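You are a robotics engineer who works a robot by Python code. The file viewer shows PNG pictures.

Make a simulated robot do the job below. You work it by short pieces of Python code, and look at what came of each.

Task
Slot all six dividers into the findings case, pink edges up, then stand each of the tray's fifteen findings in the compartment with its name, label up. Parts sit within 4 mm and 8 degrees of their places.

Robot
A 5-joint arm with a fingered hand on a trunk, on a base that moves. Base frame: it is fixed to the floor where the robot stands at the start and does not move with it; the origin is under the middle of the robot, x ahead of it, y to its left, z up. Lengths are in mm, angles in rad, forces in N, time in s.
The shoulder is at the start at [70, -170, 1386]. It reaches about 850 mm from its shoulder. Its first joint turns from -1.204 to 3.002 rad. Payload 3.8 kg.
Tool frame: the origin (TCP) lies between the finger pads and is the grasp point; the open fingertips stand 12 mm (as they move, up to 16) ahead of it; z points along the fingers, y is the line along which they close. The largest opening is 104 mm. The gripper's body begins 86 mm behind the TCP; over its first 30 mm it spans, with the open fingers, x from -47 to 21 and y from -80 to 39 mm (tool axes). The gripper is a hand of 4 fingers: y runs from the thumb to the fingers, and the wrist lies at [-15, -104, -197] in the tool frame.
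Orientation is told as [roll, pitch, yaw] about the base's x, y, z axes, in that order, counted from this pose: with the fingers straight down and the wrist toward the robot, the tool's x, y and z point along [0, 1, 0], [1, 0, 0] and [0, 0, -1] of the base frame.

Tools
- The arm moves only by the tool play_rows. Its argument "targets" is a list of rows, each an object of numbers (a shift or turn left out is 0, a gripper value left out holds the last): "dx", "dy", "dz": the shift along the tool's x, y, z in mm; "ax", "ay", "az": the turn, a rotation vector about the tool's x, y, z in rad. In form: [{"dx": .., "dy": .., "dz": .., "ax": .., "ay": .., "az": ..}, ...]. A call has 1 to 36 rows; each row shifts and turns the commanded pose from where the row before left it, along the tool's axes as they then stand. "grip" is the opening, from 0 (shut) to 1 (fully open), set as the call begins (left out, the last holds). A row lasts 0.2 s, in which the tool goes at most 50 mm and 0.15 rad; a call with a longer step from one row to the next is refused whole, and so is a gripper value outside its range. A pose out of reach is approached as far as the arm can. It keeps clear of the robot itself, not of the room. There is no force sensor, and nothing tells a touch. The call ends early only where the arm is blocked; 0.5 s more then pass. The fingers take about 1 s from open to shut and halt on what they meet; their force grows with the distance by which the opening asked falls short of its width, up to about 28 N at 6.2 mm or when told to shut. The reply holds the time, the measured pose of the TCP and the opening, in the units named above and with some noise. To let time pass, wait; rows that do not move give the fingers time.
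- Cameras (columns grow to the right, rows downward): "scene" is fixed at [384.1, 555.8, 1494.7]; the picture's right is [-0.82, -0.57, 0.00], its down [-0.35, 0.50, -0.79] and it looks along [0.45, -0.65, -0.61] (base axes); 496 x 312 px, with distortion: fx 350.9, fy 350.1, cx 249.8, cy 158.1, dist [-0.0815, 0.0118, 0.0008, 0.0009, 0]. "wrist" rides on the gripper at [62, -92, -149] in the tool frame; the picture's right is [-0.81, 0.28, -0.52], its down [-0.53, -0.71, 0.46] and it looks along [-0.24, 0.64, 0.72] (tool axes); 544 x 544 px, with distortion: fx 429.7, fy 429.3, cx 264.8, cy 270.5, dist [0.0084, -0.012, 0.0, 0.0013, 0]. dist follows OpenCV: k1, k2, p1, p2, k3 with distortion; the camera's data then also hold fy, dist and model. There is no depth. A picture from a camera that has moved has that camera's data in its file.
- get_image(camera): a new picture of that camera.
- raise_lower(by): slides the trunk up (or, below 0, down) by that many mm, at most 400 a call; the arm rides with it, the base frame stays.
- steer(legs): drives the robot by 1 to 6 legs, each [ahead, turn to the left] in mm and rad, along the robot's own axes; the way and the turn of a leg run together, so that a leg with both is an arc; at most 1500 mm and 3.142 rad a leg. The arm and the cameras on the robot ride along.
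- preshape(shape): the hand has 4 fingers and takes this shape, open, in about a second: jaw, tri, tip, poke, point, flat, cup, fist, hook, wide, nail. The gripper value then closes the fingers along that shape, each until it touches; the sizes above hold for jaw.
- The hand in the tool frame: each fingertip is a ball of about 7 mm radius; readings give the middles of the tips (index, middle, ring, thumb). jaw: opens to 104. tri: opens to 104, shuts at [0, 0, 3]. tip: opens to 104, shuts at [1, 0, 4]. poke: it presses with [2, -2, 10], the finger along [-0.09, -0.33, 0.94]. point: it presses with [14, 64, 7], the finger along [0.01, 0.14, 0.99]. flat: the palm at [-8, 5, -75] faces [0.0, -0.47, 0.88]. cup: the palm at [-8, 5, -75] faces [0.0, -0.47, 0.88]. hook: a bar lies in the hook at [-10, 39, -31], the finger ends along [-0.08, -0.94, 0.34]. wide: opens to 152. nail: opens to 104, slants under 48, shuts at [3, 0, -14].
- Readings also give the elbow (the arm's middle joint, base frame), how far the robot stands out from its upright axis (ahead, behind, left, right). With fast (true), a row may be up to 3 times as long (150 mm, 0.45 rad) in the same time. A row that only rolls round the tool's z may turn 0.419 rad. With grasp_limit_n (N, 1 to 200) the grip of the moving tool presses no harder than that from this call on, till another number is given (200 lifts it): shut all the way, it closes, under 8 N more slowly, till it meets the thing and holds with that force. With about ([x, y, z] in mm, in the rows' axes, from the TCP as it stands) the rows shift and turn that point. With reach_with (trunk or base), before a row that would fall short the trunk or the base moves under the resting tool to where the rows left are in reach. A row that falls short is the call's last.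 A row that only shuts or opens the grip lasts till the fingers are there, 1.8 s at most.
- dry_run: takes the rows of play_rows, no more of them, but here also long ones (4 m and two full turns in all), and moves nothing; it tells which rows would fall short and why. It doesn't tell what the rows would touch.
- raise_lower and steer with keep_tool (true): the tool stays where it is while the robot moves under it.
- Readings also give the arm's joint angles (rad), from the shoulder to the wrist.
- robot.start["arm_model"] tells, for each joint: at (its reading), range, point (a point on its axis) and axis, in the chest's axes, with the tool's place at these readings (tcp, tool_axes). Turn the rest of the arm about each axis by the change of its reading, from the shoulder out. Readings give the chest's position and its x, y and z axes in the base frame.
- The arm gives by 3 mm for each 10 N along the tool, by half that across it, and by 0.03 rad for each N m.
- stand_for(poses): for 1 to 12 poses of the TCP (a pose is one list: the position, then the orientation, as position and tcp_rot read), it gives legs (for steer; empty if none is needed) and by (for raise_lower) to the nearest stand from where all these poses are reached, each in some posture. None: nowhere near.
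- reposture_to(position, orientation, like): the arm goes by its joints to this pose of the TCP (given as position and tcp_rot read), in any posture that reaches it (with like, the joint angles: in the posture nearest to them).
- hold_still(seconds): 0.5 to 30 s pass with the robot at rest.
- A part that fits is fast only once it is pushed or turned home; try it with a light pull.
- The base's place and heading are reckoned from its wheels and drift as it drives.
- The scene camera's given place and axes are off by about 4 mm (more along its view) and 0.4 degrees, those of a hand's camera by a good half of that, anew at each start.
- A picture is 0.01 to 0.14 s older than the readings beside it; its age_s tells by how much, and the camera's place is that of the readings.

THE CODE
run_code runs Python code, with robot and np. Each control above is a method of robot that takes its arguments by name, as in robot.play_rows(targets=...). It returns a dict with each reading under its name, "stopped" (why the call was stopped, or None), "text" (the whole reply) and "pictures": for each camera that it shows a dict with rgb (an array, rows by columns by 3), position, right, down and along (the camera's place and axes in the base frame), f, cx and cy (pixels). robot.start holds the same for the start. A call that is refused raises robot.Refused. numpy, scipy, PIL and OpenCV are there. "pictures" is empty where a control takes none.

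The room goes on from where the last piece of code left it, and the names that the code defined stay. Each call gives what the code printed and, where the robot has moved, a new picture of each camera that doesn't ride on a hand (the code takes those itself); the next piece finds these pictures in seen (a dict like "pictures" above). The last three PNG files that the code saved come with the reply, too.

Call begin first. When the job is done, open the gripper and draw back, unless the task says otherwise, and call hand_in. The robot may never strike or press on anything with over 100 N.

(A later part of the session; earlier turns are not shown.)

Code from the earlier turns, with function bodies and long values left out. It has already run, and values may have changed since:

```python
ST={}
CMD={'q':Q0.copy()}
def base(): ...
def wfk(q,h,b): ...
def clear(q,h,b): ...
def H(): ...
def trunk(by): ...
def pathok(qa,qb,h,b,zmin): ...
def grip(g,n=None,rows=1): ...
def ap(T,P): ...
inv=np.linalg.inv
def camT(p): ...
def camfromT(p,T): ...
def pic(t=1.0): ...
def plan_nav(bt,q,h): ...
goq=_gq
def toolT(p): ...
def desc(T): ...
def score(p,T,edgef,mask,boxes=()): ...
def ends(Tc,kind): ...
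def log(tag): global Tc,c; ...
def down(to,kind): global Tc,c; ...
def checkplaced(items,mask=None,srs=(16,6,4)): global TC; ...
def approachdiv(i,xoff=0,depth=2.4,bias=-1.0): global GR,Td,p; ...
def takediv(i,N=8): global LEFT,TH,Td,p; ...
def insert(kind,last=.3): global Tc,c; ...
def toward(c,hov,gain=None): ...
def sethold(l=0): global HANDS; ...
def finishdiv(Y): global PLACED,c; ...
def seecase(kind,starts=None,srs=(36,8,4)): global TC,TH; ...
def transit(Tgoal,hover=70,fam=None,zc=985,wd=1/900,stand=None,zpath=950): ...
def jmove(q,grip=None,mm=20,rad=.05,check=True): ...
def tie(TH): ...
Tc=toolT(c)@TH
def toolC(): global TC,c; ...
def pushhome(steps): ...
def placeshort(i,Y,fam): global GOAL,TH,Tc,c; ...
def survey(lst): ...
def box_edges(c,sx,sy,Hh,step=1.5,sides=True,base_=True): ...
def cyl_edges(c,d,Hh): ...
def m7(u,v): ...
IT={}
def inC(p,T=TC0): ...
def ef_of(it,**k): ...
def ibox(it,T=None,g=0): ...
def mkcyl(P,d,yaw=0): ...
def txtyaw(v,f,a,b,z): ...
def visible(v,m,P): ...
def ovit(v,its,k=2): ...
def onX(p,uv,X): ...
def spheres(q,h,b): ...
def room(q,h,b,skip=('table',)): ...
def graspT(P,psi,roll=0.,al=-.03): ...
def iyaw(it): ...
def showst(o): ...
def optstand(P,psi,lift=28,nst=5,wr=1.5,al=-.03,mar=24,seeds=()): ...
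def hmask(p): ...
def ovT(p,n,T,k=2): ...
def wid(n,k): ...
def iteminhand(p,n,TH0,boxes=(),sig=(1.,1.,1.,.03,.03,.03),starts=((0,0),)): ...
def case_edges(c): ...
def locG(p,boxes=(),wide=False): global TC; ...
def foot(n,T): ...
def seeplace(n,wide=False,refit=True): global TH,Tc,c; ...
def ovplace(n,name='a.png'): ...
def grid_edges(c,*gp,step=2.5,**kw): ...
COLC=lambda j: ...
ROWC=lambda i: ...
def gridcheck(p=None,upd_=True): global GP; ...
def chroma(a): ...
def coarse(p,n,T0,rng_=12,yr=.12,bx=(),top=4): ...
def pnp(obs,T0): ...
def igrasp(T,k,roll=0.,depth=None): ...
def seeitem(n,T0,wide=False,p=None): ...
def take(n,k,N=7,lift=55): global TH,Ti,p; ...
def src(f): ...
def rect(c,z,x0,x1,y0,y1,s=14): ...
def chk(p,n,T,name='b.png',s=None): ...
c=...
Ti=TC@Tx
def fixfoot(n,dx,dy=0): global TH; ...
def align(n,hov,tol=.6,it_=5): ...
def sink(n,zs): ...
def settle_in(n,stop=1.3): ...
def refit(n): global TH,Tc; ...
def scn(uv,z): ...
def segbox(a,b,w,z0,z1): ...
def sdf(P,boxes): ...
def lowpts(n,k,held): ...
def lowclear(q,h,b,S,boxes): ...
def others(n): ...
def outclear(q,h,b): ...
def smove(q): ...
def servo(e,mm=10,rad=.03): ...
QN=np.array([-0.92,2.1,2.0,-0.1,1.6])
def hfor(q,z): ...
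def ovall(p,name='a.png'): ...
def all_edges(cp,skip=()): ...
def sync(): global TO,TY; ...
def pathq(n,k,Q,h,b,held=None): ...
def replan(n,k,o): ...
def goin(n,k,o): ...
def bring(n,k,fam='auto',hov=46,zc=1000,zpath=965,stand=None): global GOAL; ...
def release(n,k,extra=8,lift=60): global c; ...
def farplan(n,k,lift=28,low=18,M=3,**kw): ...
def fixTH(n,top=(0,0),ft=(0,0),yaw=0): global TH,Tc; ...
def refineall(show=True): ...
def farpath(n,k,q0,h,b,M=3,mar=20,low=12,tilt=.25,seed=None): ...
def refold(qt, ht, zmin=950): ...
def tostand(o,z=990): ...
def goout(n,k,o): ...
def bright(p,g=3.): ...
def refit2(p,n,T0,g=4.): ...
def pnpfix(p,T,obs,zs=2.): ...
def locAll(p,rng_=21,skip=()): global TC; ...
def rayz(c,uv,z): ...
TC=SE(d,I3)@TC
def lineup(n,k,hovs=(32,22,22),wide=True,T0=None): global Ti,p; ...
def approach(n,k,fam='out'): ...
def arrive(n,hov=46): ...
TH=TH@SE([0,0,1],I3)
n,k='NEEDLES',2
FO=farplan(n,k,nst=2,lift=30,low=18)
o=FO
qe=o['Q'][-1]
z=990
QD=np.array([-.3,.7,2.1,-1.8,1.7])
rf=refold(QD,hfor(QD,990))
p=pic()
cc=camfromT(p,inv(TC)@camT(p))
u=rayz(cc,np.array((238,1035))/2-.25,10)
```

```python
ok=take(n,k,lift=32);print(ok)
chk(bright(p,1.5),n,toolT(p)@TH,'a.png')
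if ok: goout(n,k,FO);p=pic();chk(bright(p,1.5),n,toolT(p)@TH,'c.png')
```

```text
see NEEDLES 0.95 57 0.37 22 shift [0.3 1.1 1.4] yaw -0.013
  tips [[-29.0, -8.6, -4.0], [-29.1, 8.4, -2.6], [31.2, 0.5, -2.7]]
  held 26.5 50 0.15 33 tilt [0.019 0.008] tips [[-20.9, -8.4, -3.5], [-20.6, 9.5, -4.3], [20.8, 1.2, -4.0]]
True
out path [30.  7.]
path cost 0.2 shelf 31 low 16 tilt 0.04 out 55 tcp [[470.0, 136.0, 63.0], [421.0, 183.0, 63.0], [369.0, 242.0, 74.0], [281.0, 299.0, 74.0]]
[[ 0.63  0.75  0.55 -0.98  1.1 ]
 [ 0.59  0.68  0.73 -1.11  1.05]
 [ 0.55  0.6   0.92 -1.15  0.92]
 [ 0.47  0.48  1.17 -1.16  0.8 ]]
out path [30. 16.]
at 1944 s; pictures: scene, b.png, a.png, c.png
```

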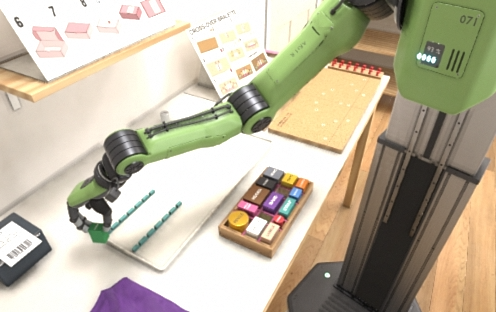

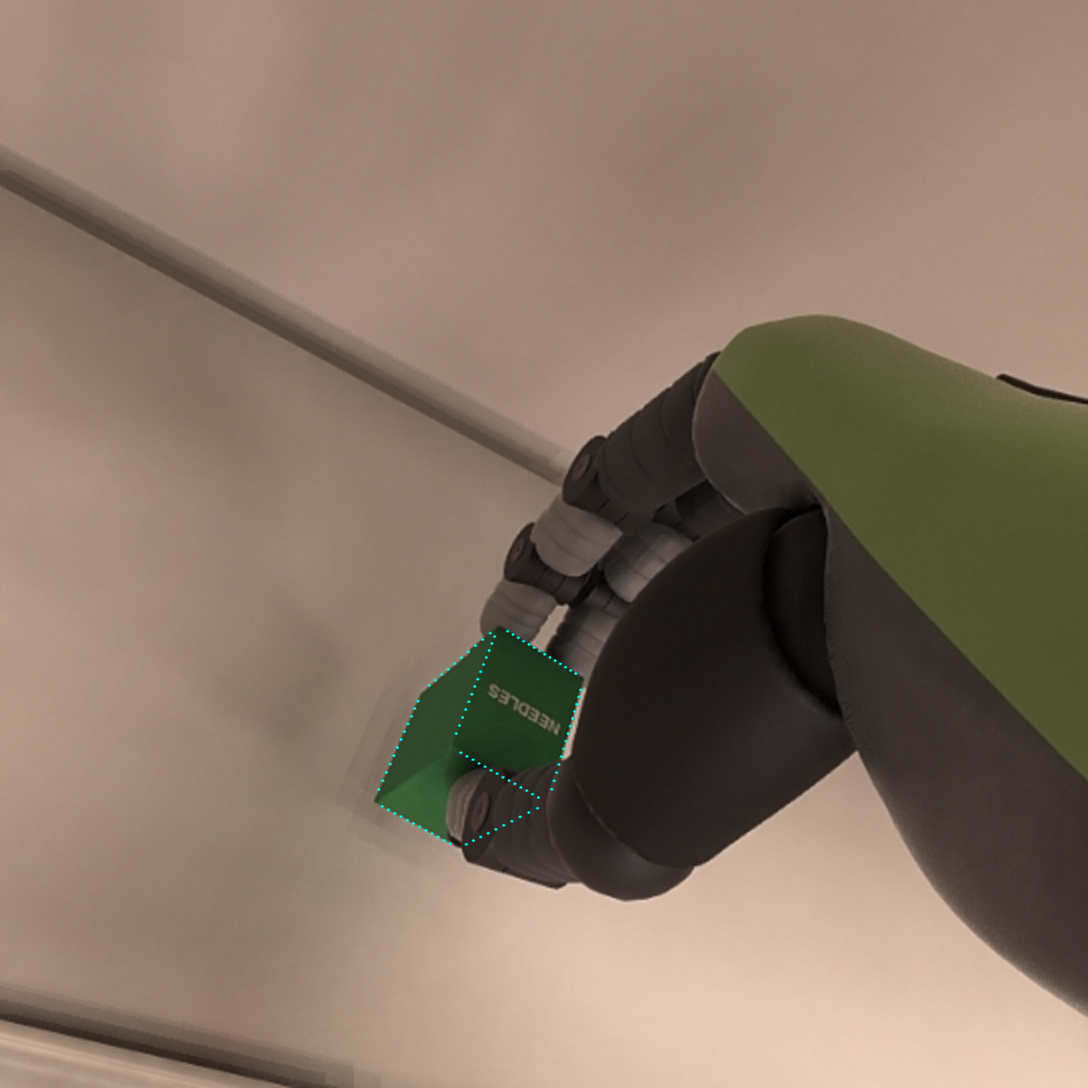

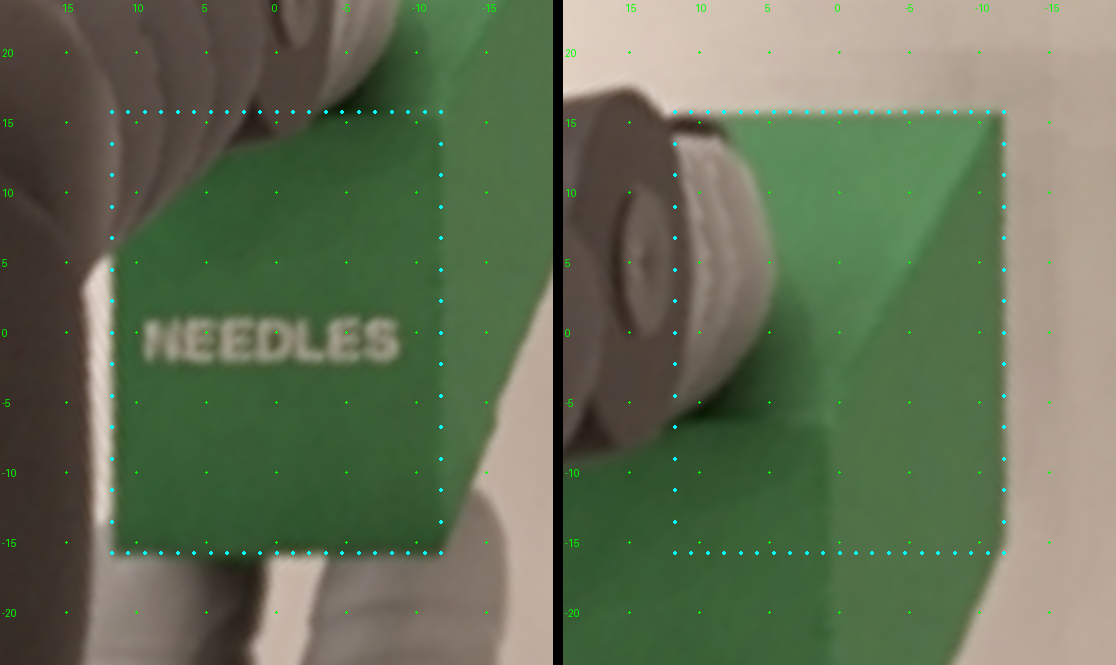

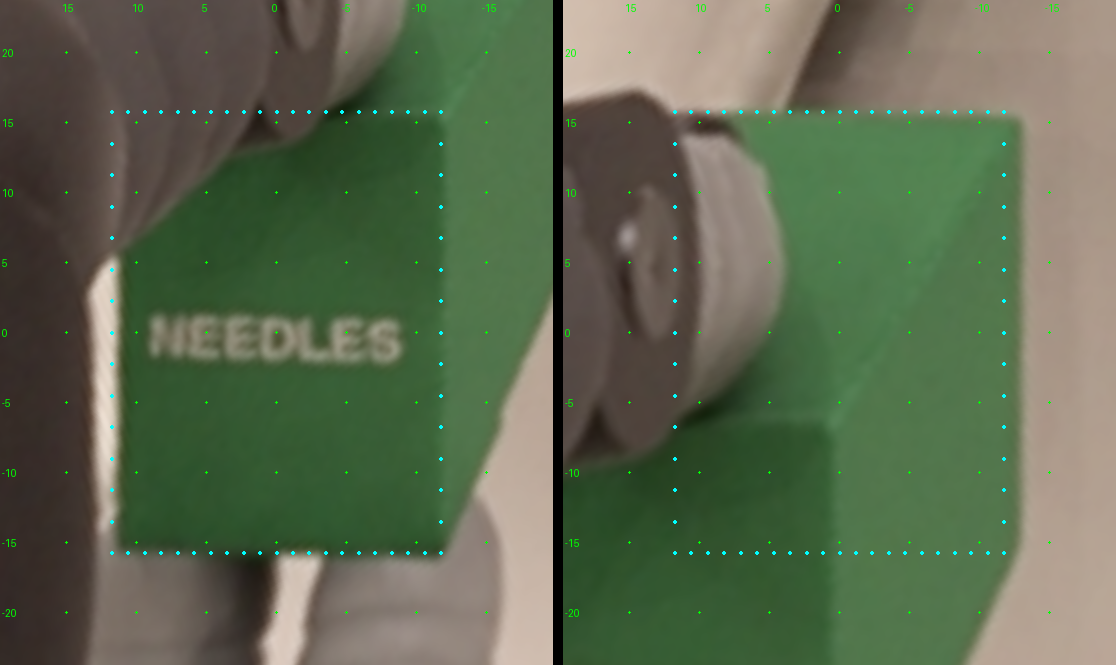

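```python
h_=min(1484,hfor(CMD['q'],1000));assert room(CMD['q'],h_,base())>40;trunk(h_-H())
goq(QD,hfor(QD,1000),zmin=960,cmin=35)
bring(n,k);print(ap(inv(TH),ST['fingertips']).round(1))
```

```text
stand [ 403.802 -259.335    1.381] [  -0.942    2.363    1.965    0.618    0.761 1200.09 ] (350, -250, 105) [  0.2   93.68 111.3 ]
nav [[0.0, -0.4], [-65.55, 0.0], [0.0, 0.38]] err [-0.902 -0.265 -0.003]
  locAll [300, 195, 153, 150, 130] 615 0.3 shift [-2.5  3.1  0.3] yaw -0.0033 vs TC0 [29.2 -4.1]
  case 581 0.3 290 [-0.  -0.   0.4]  err [ 0.491 -1.014 64.102 -0.011  0.001  0.004] foot [0.5 1.5]
  case 509 0.32 242 [ 2.7 -0.6  0.8]  err [ 0.06  -1.261 46.734  0.004 -0.005  0.003] foot [0.3 1.1]
  case 555 0.3 278 [-1.2 -0.8  0.2]  err [-0.176 -0.174 45.26  -0.001  0.005  0.004] foot [0.4 0.3]
  aligned True opening 27.3
  refit would give [ 0.135 -0.169  0.148 -0.008 -0.006  0.008] 36
[[-20.6  -9.1  -3.2]
 [-20.7   8.3  -4.1]
 [  3.3  26.2  65.5]
 [ 22.1   0.9  -3.5]]
at 1972 s; pictures: scene, a.png, b.png
```

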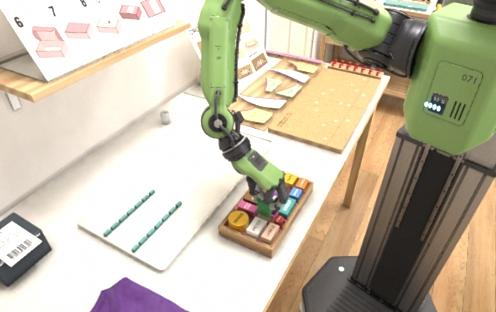

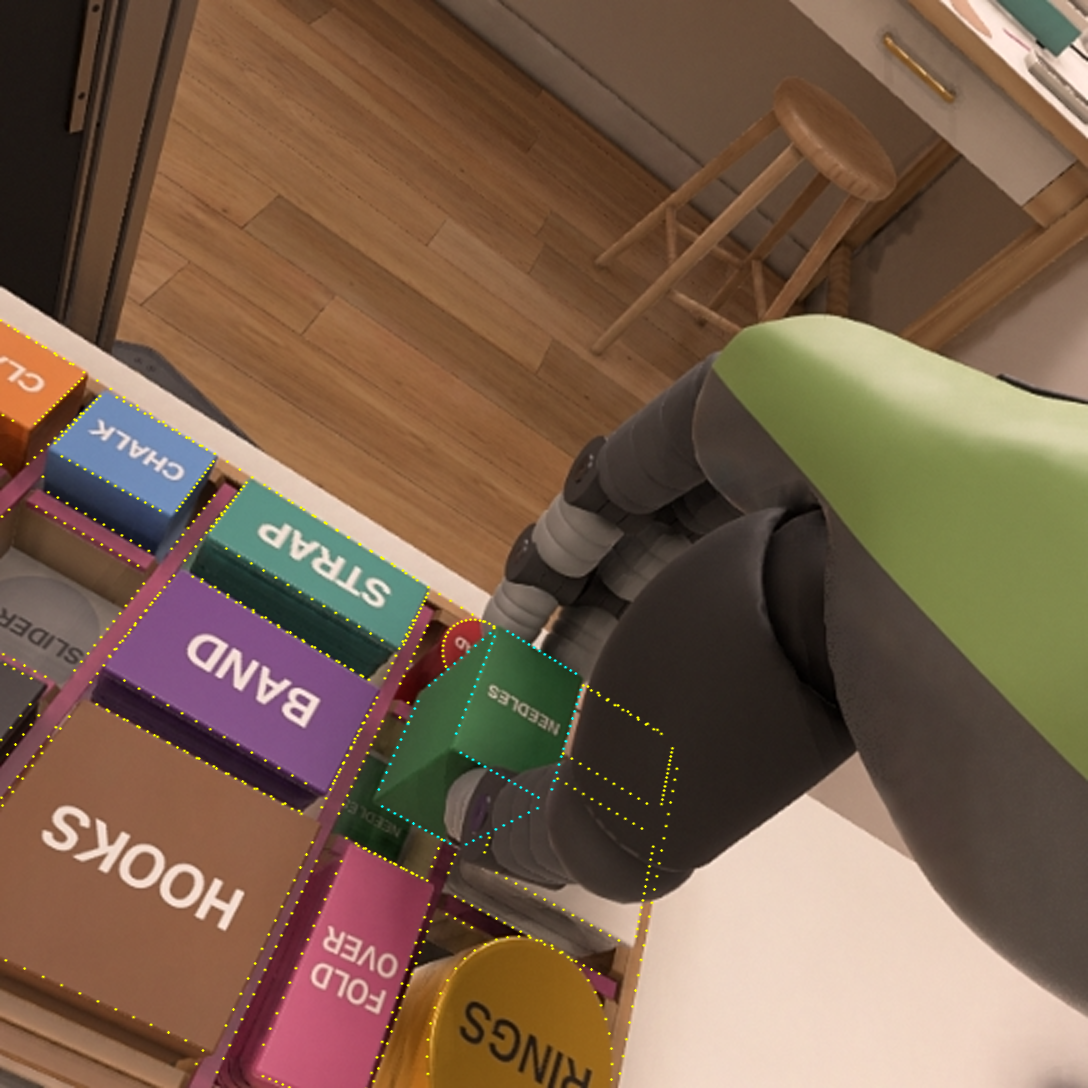

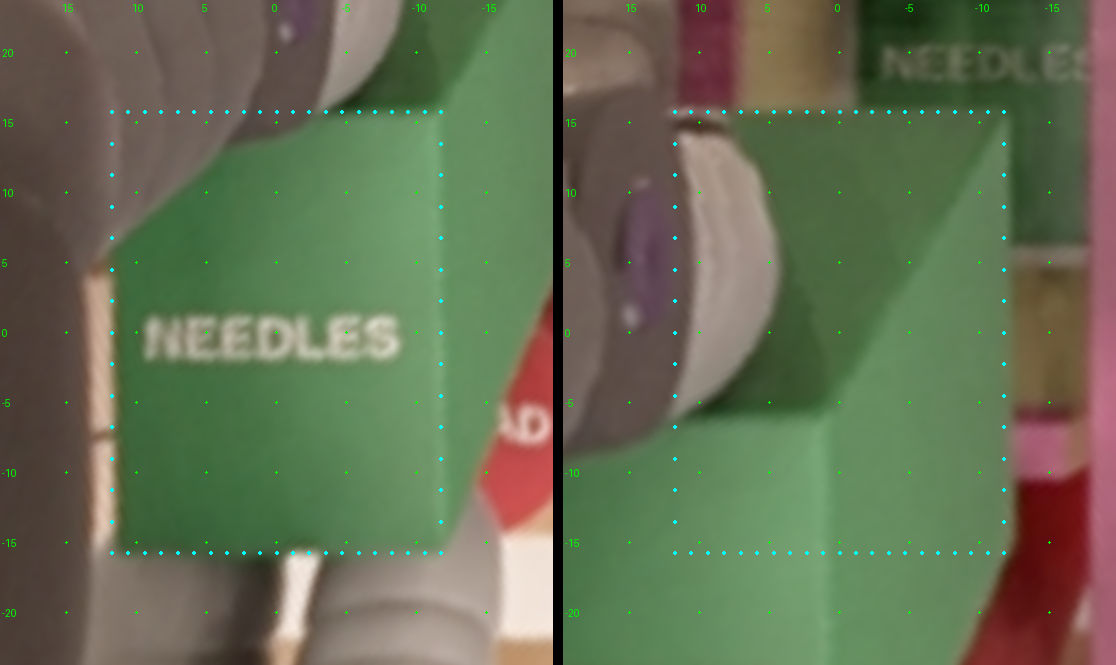

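```python
refit(n);align(n,44)
ok=settle_in(n,15);print(ok)
if ok: ok=sink(n,[12.])
print(ok,ap(toolT(c),ST['fingertips']).round(1));chk(bright(c,1.5),n,Tc,'b.png')
```

```text
case 518 0.34 235 [1.2 1.2 0.3]  err [ 0.134 -0.489 44.486 -0.     0.001 -0.006] foot [0.2 0.6]
  case 562 0.32 268 [-1.3  0.1  0.5]  err [ 0.287  0.205 43.265 -0.     0.001  0.003] foot [0.3 0.2]
  case 556 0.33 264 [ 0.  -0.   0.6]  err [ 0.265  0.206 43.256 -0.     0.001  0.003] foot [0.3 0.2]
  case 525 0.36 233 [-0.2 -2.   0.2]  err [ 0.138  0.475 31.271 -0.001  0.     0.003] foot [0.1 0.5]
  case 505 0.4 216 [-0.   0.9  0.7]  err [ 0.797 -0.014 22.251 -0.001 -0.001  0.003] foot [0.9 0.1]
  case 483 0.37 217 [-0.2 -0.5  0.2]  err [-0.346  0.343 19.094 -0.002  0.001  0.004] foot [0.4 0.3]
  case 465 0.32 214 [1. 1. 1.]  err [-0.061  0.274 14.887 -0.002  0.001  0.003] foot [0.2 0.3]
True
  case 514 0.35 224 [-1.4 -0.1 -0.4]  err [-0.464  0.793 14.034 -0.001 -0.002  0.002] foot [0.4 0.8]
resists
False [[-33.5  41.2  51.3]
 [-34.3  59.5  50.3]
 [ -9.2  75.9 120.2]
 [  7.9  49.1  50.3]]
at 1986 s; pictures: scene, a.png, b.png
```

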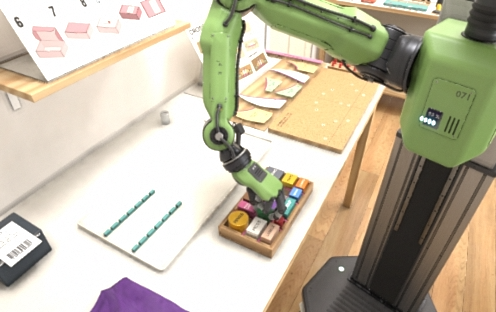

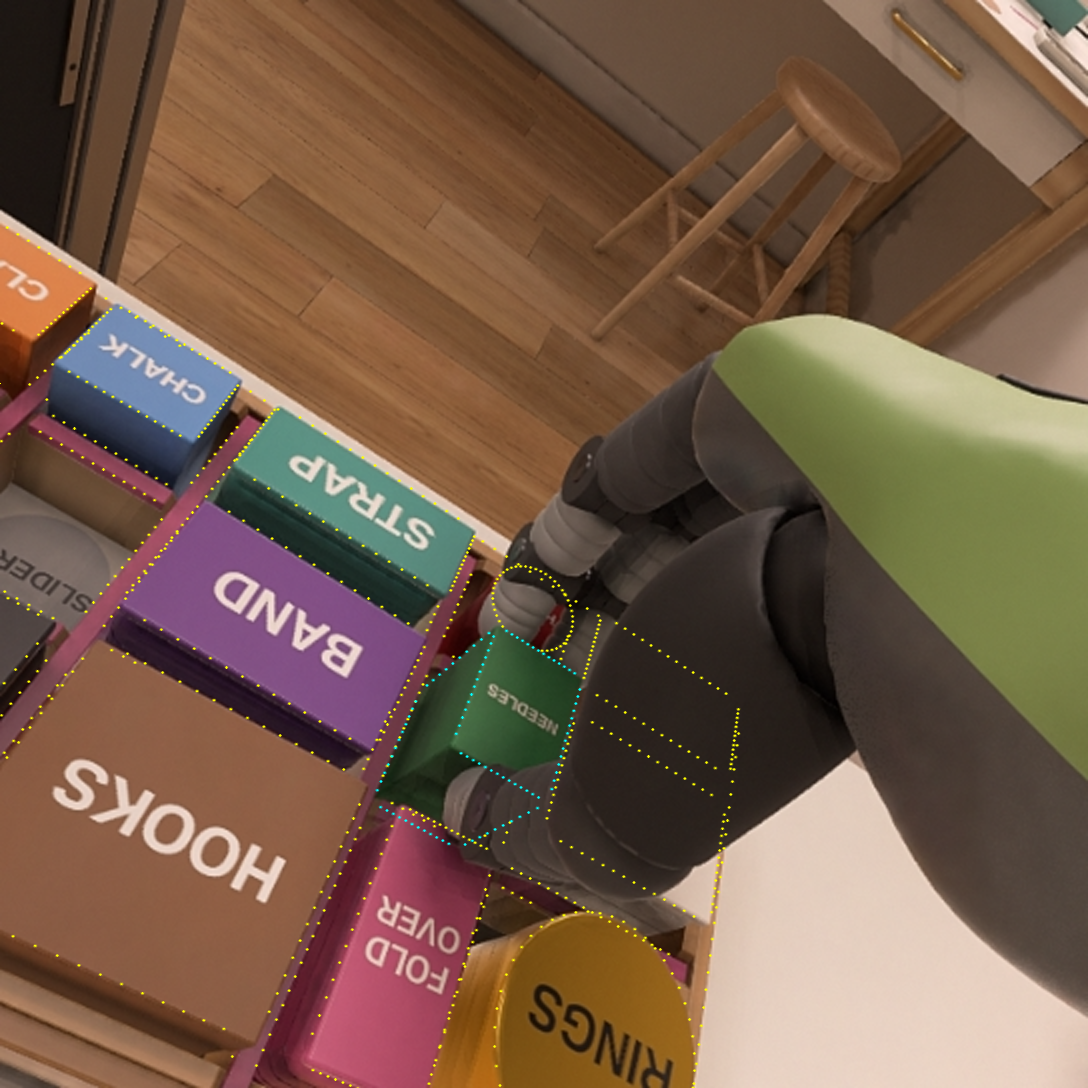

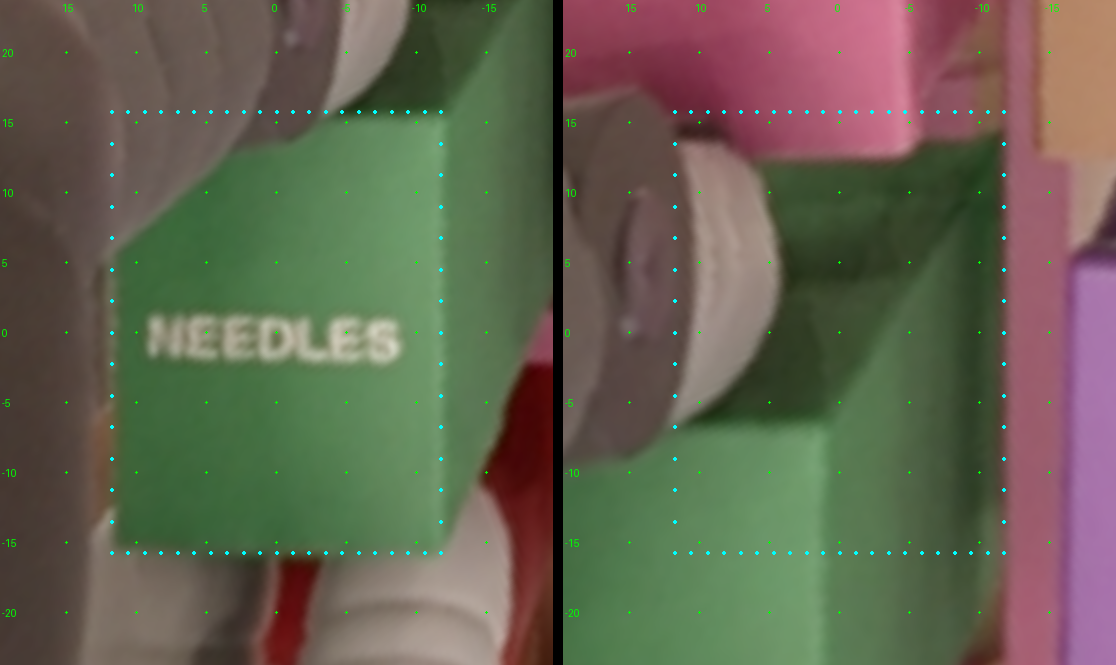

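```python
print(H());trunk(2.5);seeplace(n,refit=False);print(H())
release(n,k,extra=4,lift=50);chk(bright(c,1.5),n,IT[n]['T'],'c.png')
```

```text
1206.9
  case 457 0.33 213 [ 1.  -0.1 -0. ]  err [-0.003  0.206 14.886 -0.003  0.001  0.003] foot [0.1 0.1]
1209.0
  placed NEEDLES case 634 0.32 item 66 0.3 free [-0.598 -1.853  1.314  0.002  0.008  0.01 ] seated [-1.128 -1.539  0.036  0.     0.001  0.01 ]
at 1993 s; pictures: scene, b.png, c.png
```

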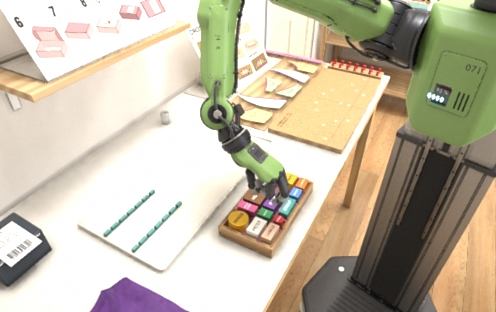

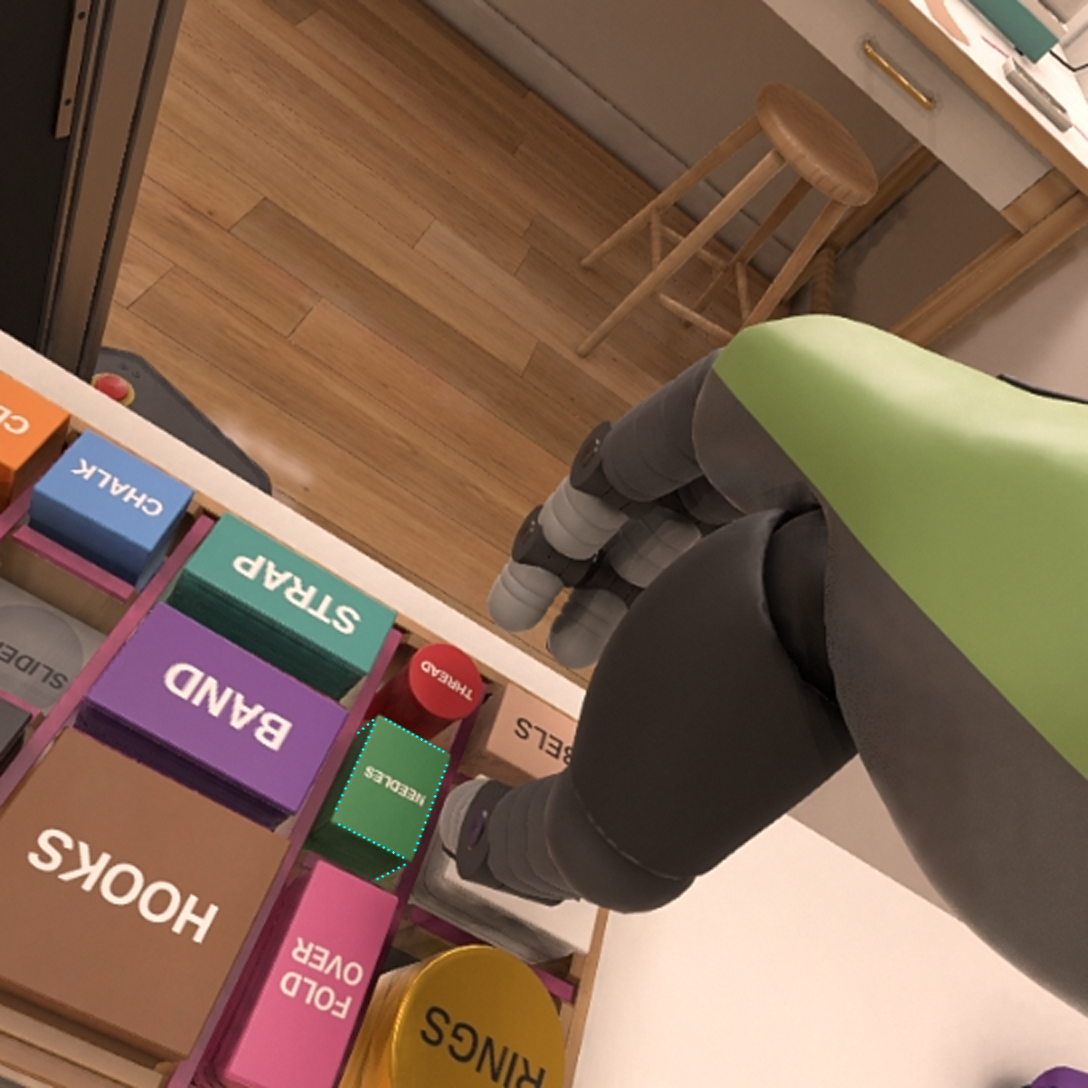

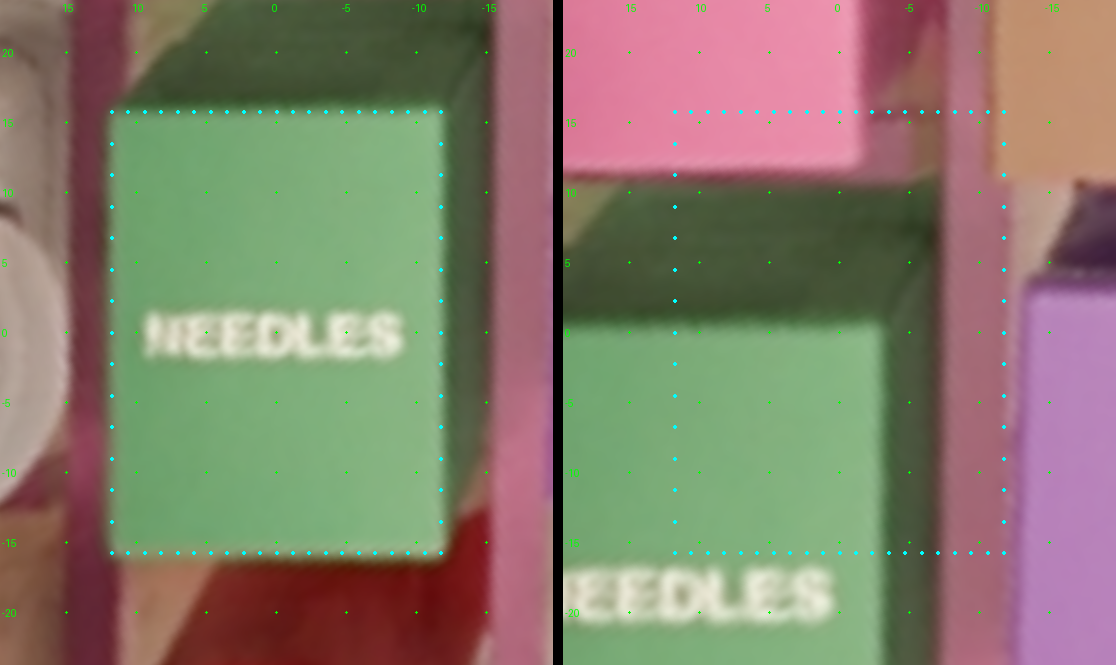

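```python
n,k='SLIDERS',1
FO=farplan(n,k,nst=0,lift=32,low=18)
```

```text
cost 0.0 roll -0.00 bc 69 cl 34 mg 0.17 sv 43 h 1170 b [ 443.47 -461.86    1.62] q [-0.98  1.55  0.46  0.75  2.04]
path cost 0.5 shelf 19 low 12 tilt 0.23 out 55 tcp [[514.0, -209.0, 65.0], [503.0, -192.0, 54.0], [482.0, -133.0, 56.0], [232.0, 48.0, 92.0]]
[[-0.98  1.55  0.46  0.74  2.04]
 [-0.99  1.58  0.54  0.72  1.76]
 [-0.84  1.58  0.65  0.67  1.54]
 [-0.71  1.82  1.28  0.6   1.37]]
at 1993 s; pictures: none, as the robot has not moved
```

```python
tostand(FO);grip((wid(n,k)+13)/102,rows=2)
p=pic();locAll(p,21);ovall(p)
cc=camfromT(p,inv(TC)@camT(p))
```

```text
nav [[0.0, 0.39], [-207.01, 0.0], [0.0, -0.15]] err [ 0.931  3.158 -0.008]
base err [-1.569  3.258 -0.008] q [-0.005  0.011 -0.003  0.006  0.011] h -0.22621476023596188
  locAll [105, 105, 49, 42, 17] 147 0.13 shift [ 1.5 -2.2  0.2] yaw -0.0076 vs TC0 [32.3 -6.5]
at 2005 s; pictures: scene, a.png
```

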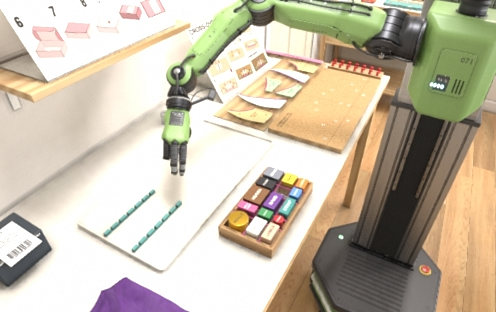

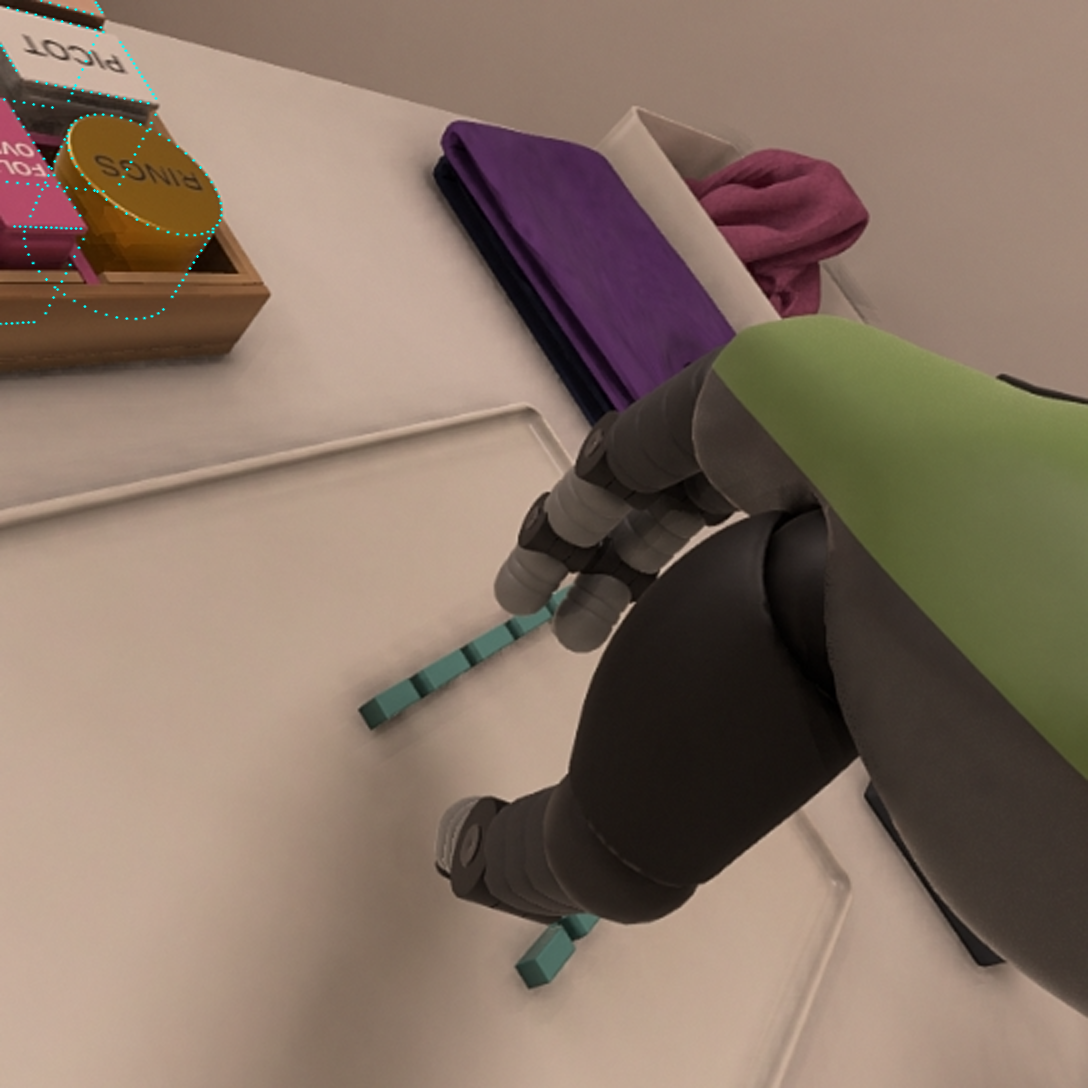

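```python
x,ok=replan(n,k,FO)
Q=FO['Q']+np.outer(np.linspace(1,0,4),x[:5]-FO['Q'][0]);print([round(ap(inv(TC),wfk(q,x[5]+32,base())[0])[2]) for q in Q])
assert min(ap(inv(TC),wfk(q,x[5]+32,base())[0])[2] for q in Q)>50
goin(n,k,FO);chk(p,n,Ti,'b.png')
```

```text
replan e 0.00 [  -0.98    1.54    0.47    0.74    2.03 1174.21] mg 0.18 cl 35 bc 68
[65, 56, 60, 97]
replan e 0.00 [  -0.98    1.54    0.47    0.74    2.03 1174.21] mg 0.18 cl 35 bc 68
path [17. 18.]
  see SLIDERS 0.96 71 0.28 38 shift [ 3.  -0.4 -0.9] yaw -0.0
  see SLIDERS 0.98 69 0.29 35 shift [-0.9  0.1 -0.7] yaw 0.0
  left [  0.627   0.042 -21.469   0.002  -0.003  -0.003]
at 2022 s; pictures: scene, a.png, b.png
```

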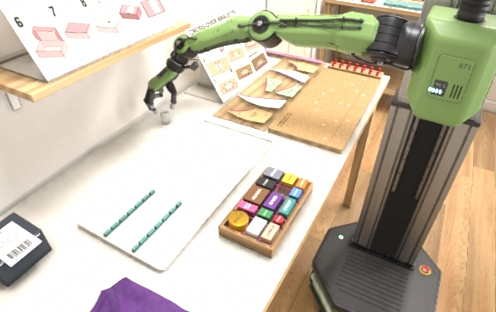

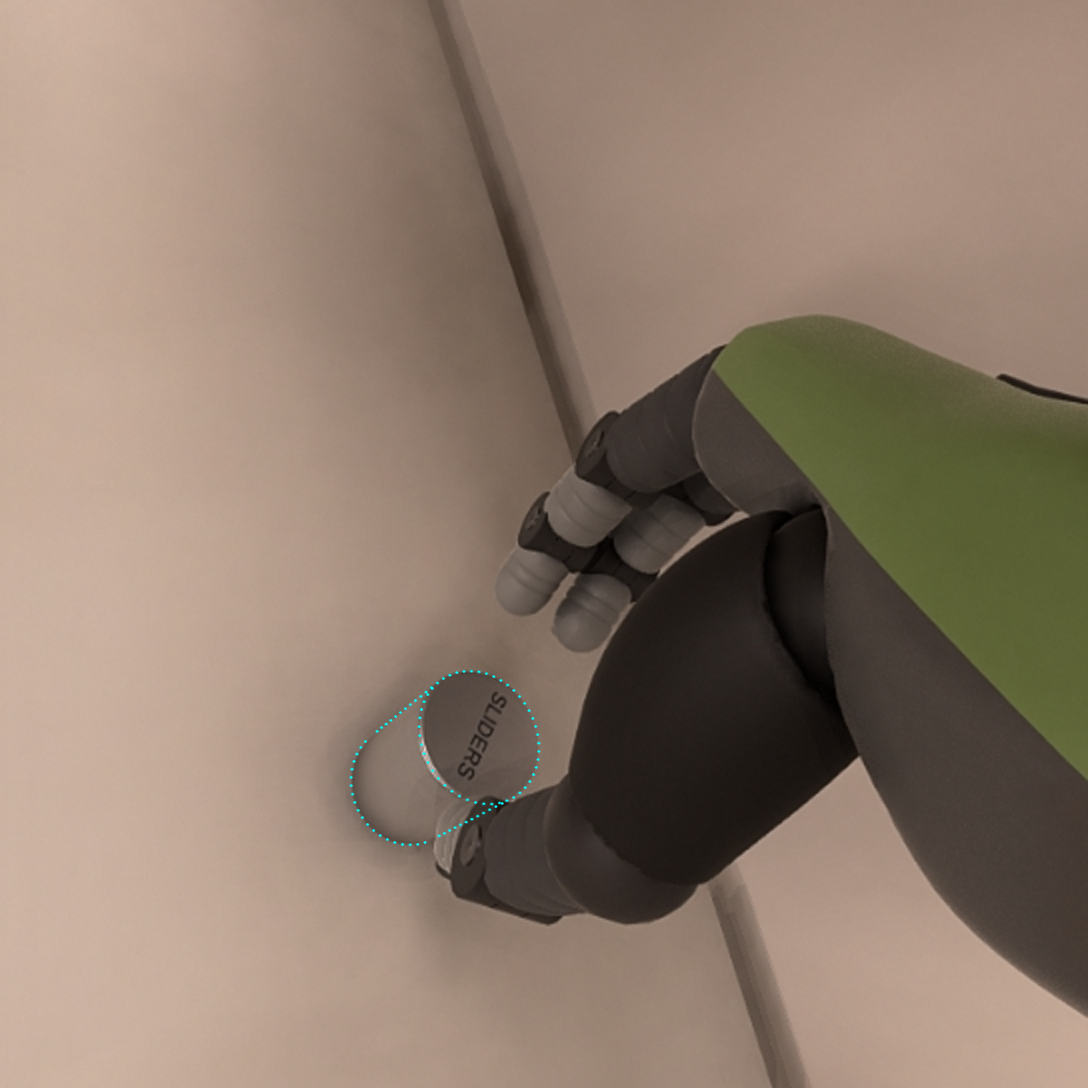

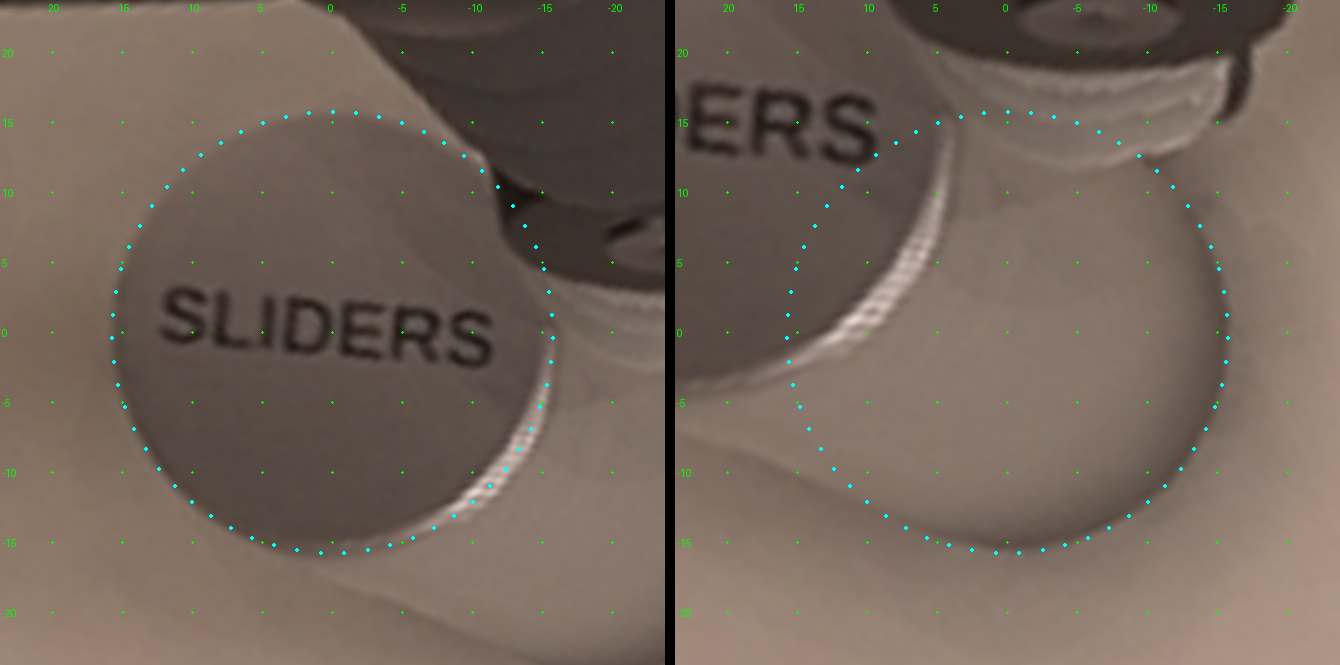

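```python
DEPTH=1.0
ok=take(n,k,N=8,lift=33);print(ok,ST['fingertips'])
chk(p,n,toolT(p)@TH,'a.png')
```

```text
see SLIDERS 0.93 56 0.44 23 shift [0.9 0.2 0.3] yaw 0.0
  tips [[-10.5, 29.3, -5.1], [7.4, 29.6, -3.6], [-0.8, -30.7, -5.3]]
  held 25.2 33 0.17 18 tilt [ 0.013 -0.011] tips [[-10.0, 18.5, -6.3], [7.9, 19.7, -5.3], [-0.4, -21.2, -5.4]]
True [[9.4, 17.4, 4.5], [-8.5, 18.5, 3.3], [-25.4, -5.0, -66.2], [0.0, -22.3, 3.0]]
at 2028 s; pictures: scene, b.png, a.png
```

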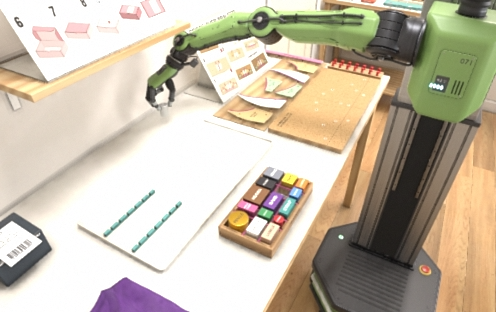

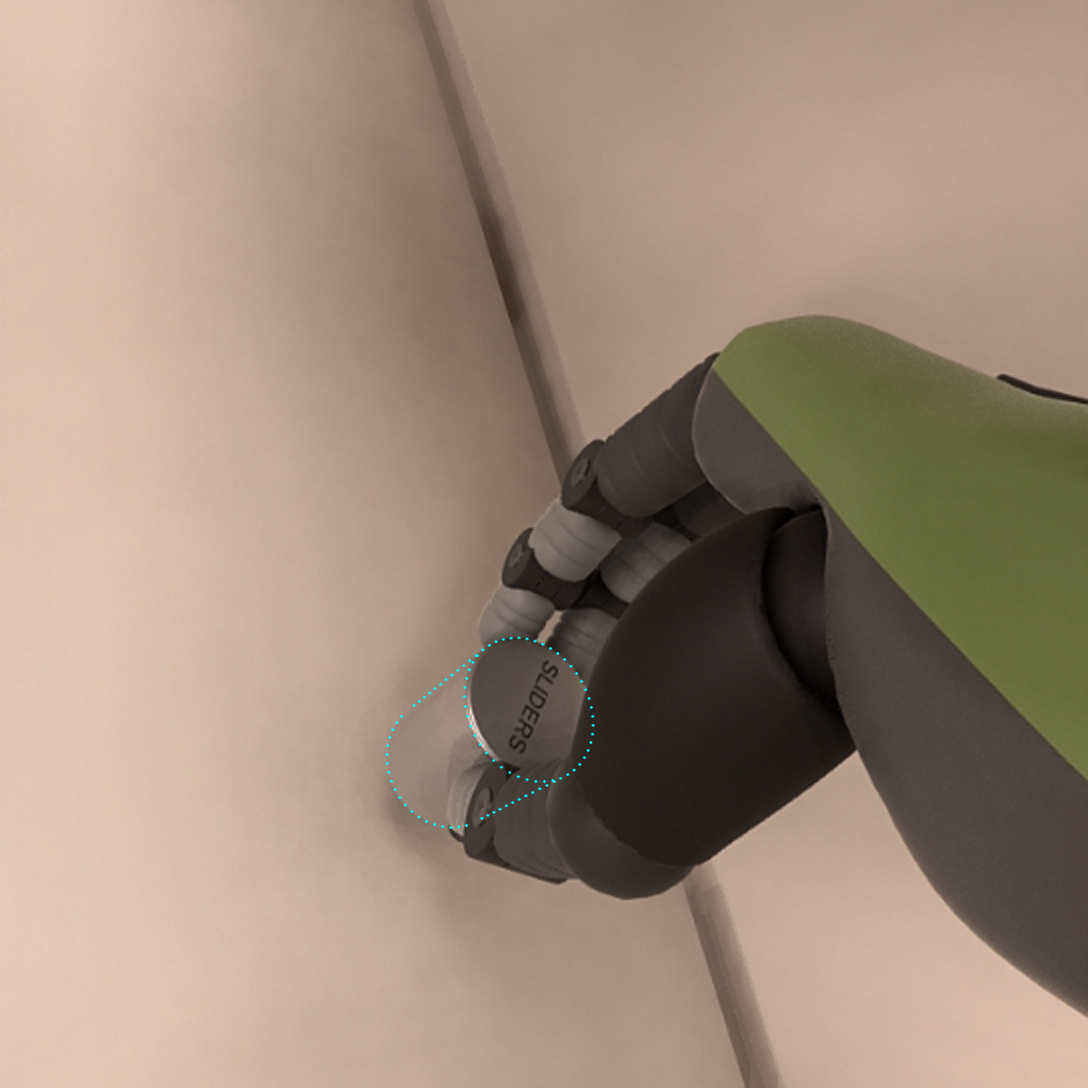

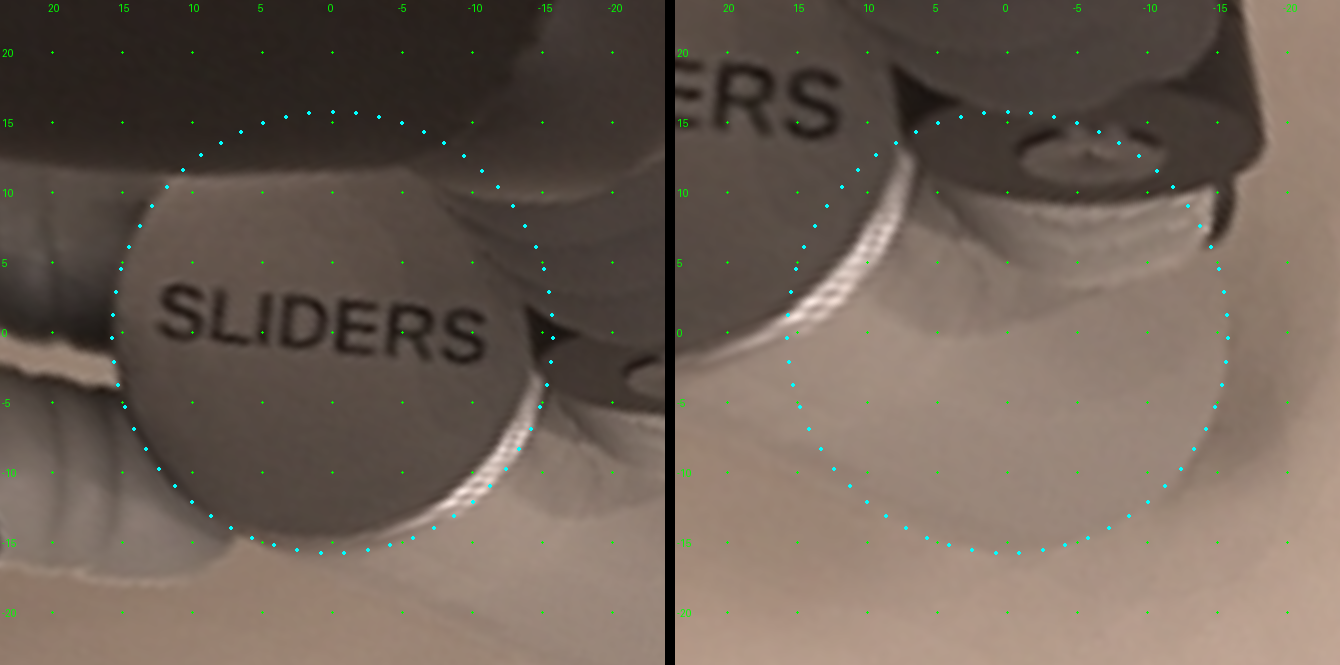

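```python
fixTH(n,(.3,.2),(0,0),-.08)
goout(n,k,FO)
bring(n,k);print(ap(inv(TH),ST['fingertips']).round(1))
```

```text
out path [22. 12.]
path cost 0.5 shelf 20 low 12 tilt 0.23 out 55 tcp [[516.0, -212.0, 60.0], [498.0, -181.0, 50.0], [479.0, -120.0, 57.0], [231.0, 48.0, 87.0]]
[[-0.96  1.54  0.46  0.75  2.03]
 [-0.97  1.58  0.55  0.73  1.77]
 [-0.84  1.59  0.68  0.65  1.54]
 [-0.72  1.83  1.28  0.6   1.39]]
out path [20. 13.]
stand [ 372.659 -464.213    1.705] [  -0.909    1.511    2.005   -0.43     1.515 1307.153] (350, -400, 0) [  0.23  73.56 121.87]
nav [[0.0, -0.34], [-172.28, 0.0], [0.0, 0.43], [160.0, 0.0]] err [ 1.241  1.713 -0.005]
  locAll [393, 229, 225, 210, 203] 787 0.27 shift [ 4.8 -0.6 -0.2] yaw -0.0043 vs TC0 [37.  -7.1]
  case 769 0.27 385 [-0.   0.  -0.2]  err [ 7.28  16.106 67.421  0.012 -0.     0.062] foot [ 7.3 16.6]
  case 674 0.3 329 [-0.4  0.  -0.3]  err [ 0.49   0.693 44.503 -0.001  0.003  0.005] foot [0.4 0.7]
  case 685 0.29 338 [0.5 1.1 0.4]  err [ 0.271  0.36  45.88   0.004 -0.005 -0.004] foot [0.5 0.5]
  aligned True opening 25.3
  refit would give [ 0.348  0.587  0.377 -0.019 -0.018 -0.   ] 27
[[-10.9  18.5  -5.9]
 [  7.1  20.3  -5.8]
 [ 25.3  -3.1  63.9]
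 [  1.9 -20.9  -5.4]]
at 2059 s; pictures: scene, a.png, b.png
```

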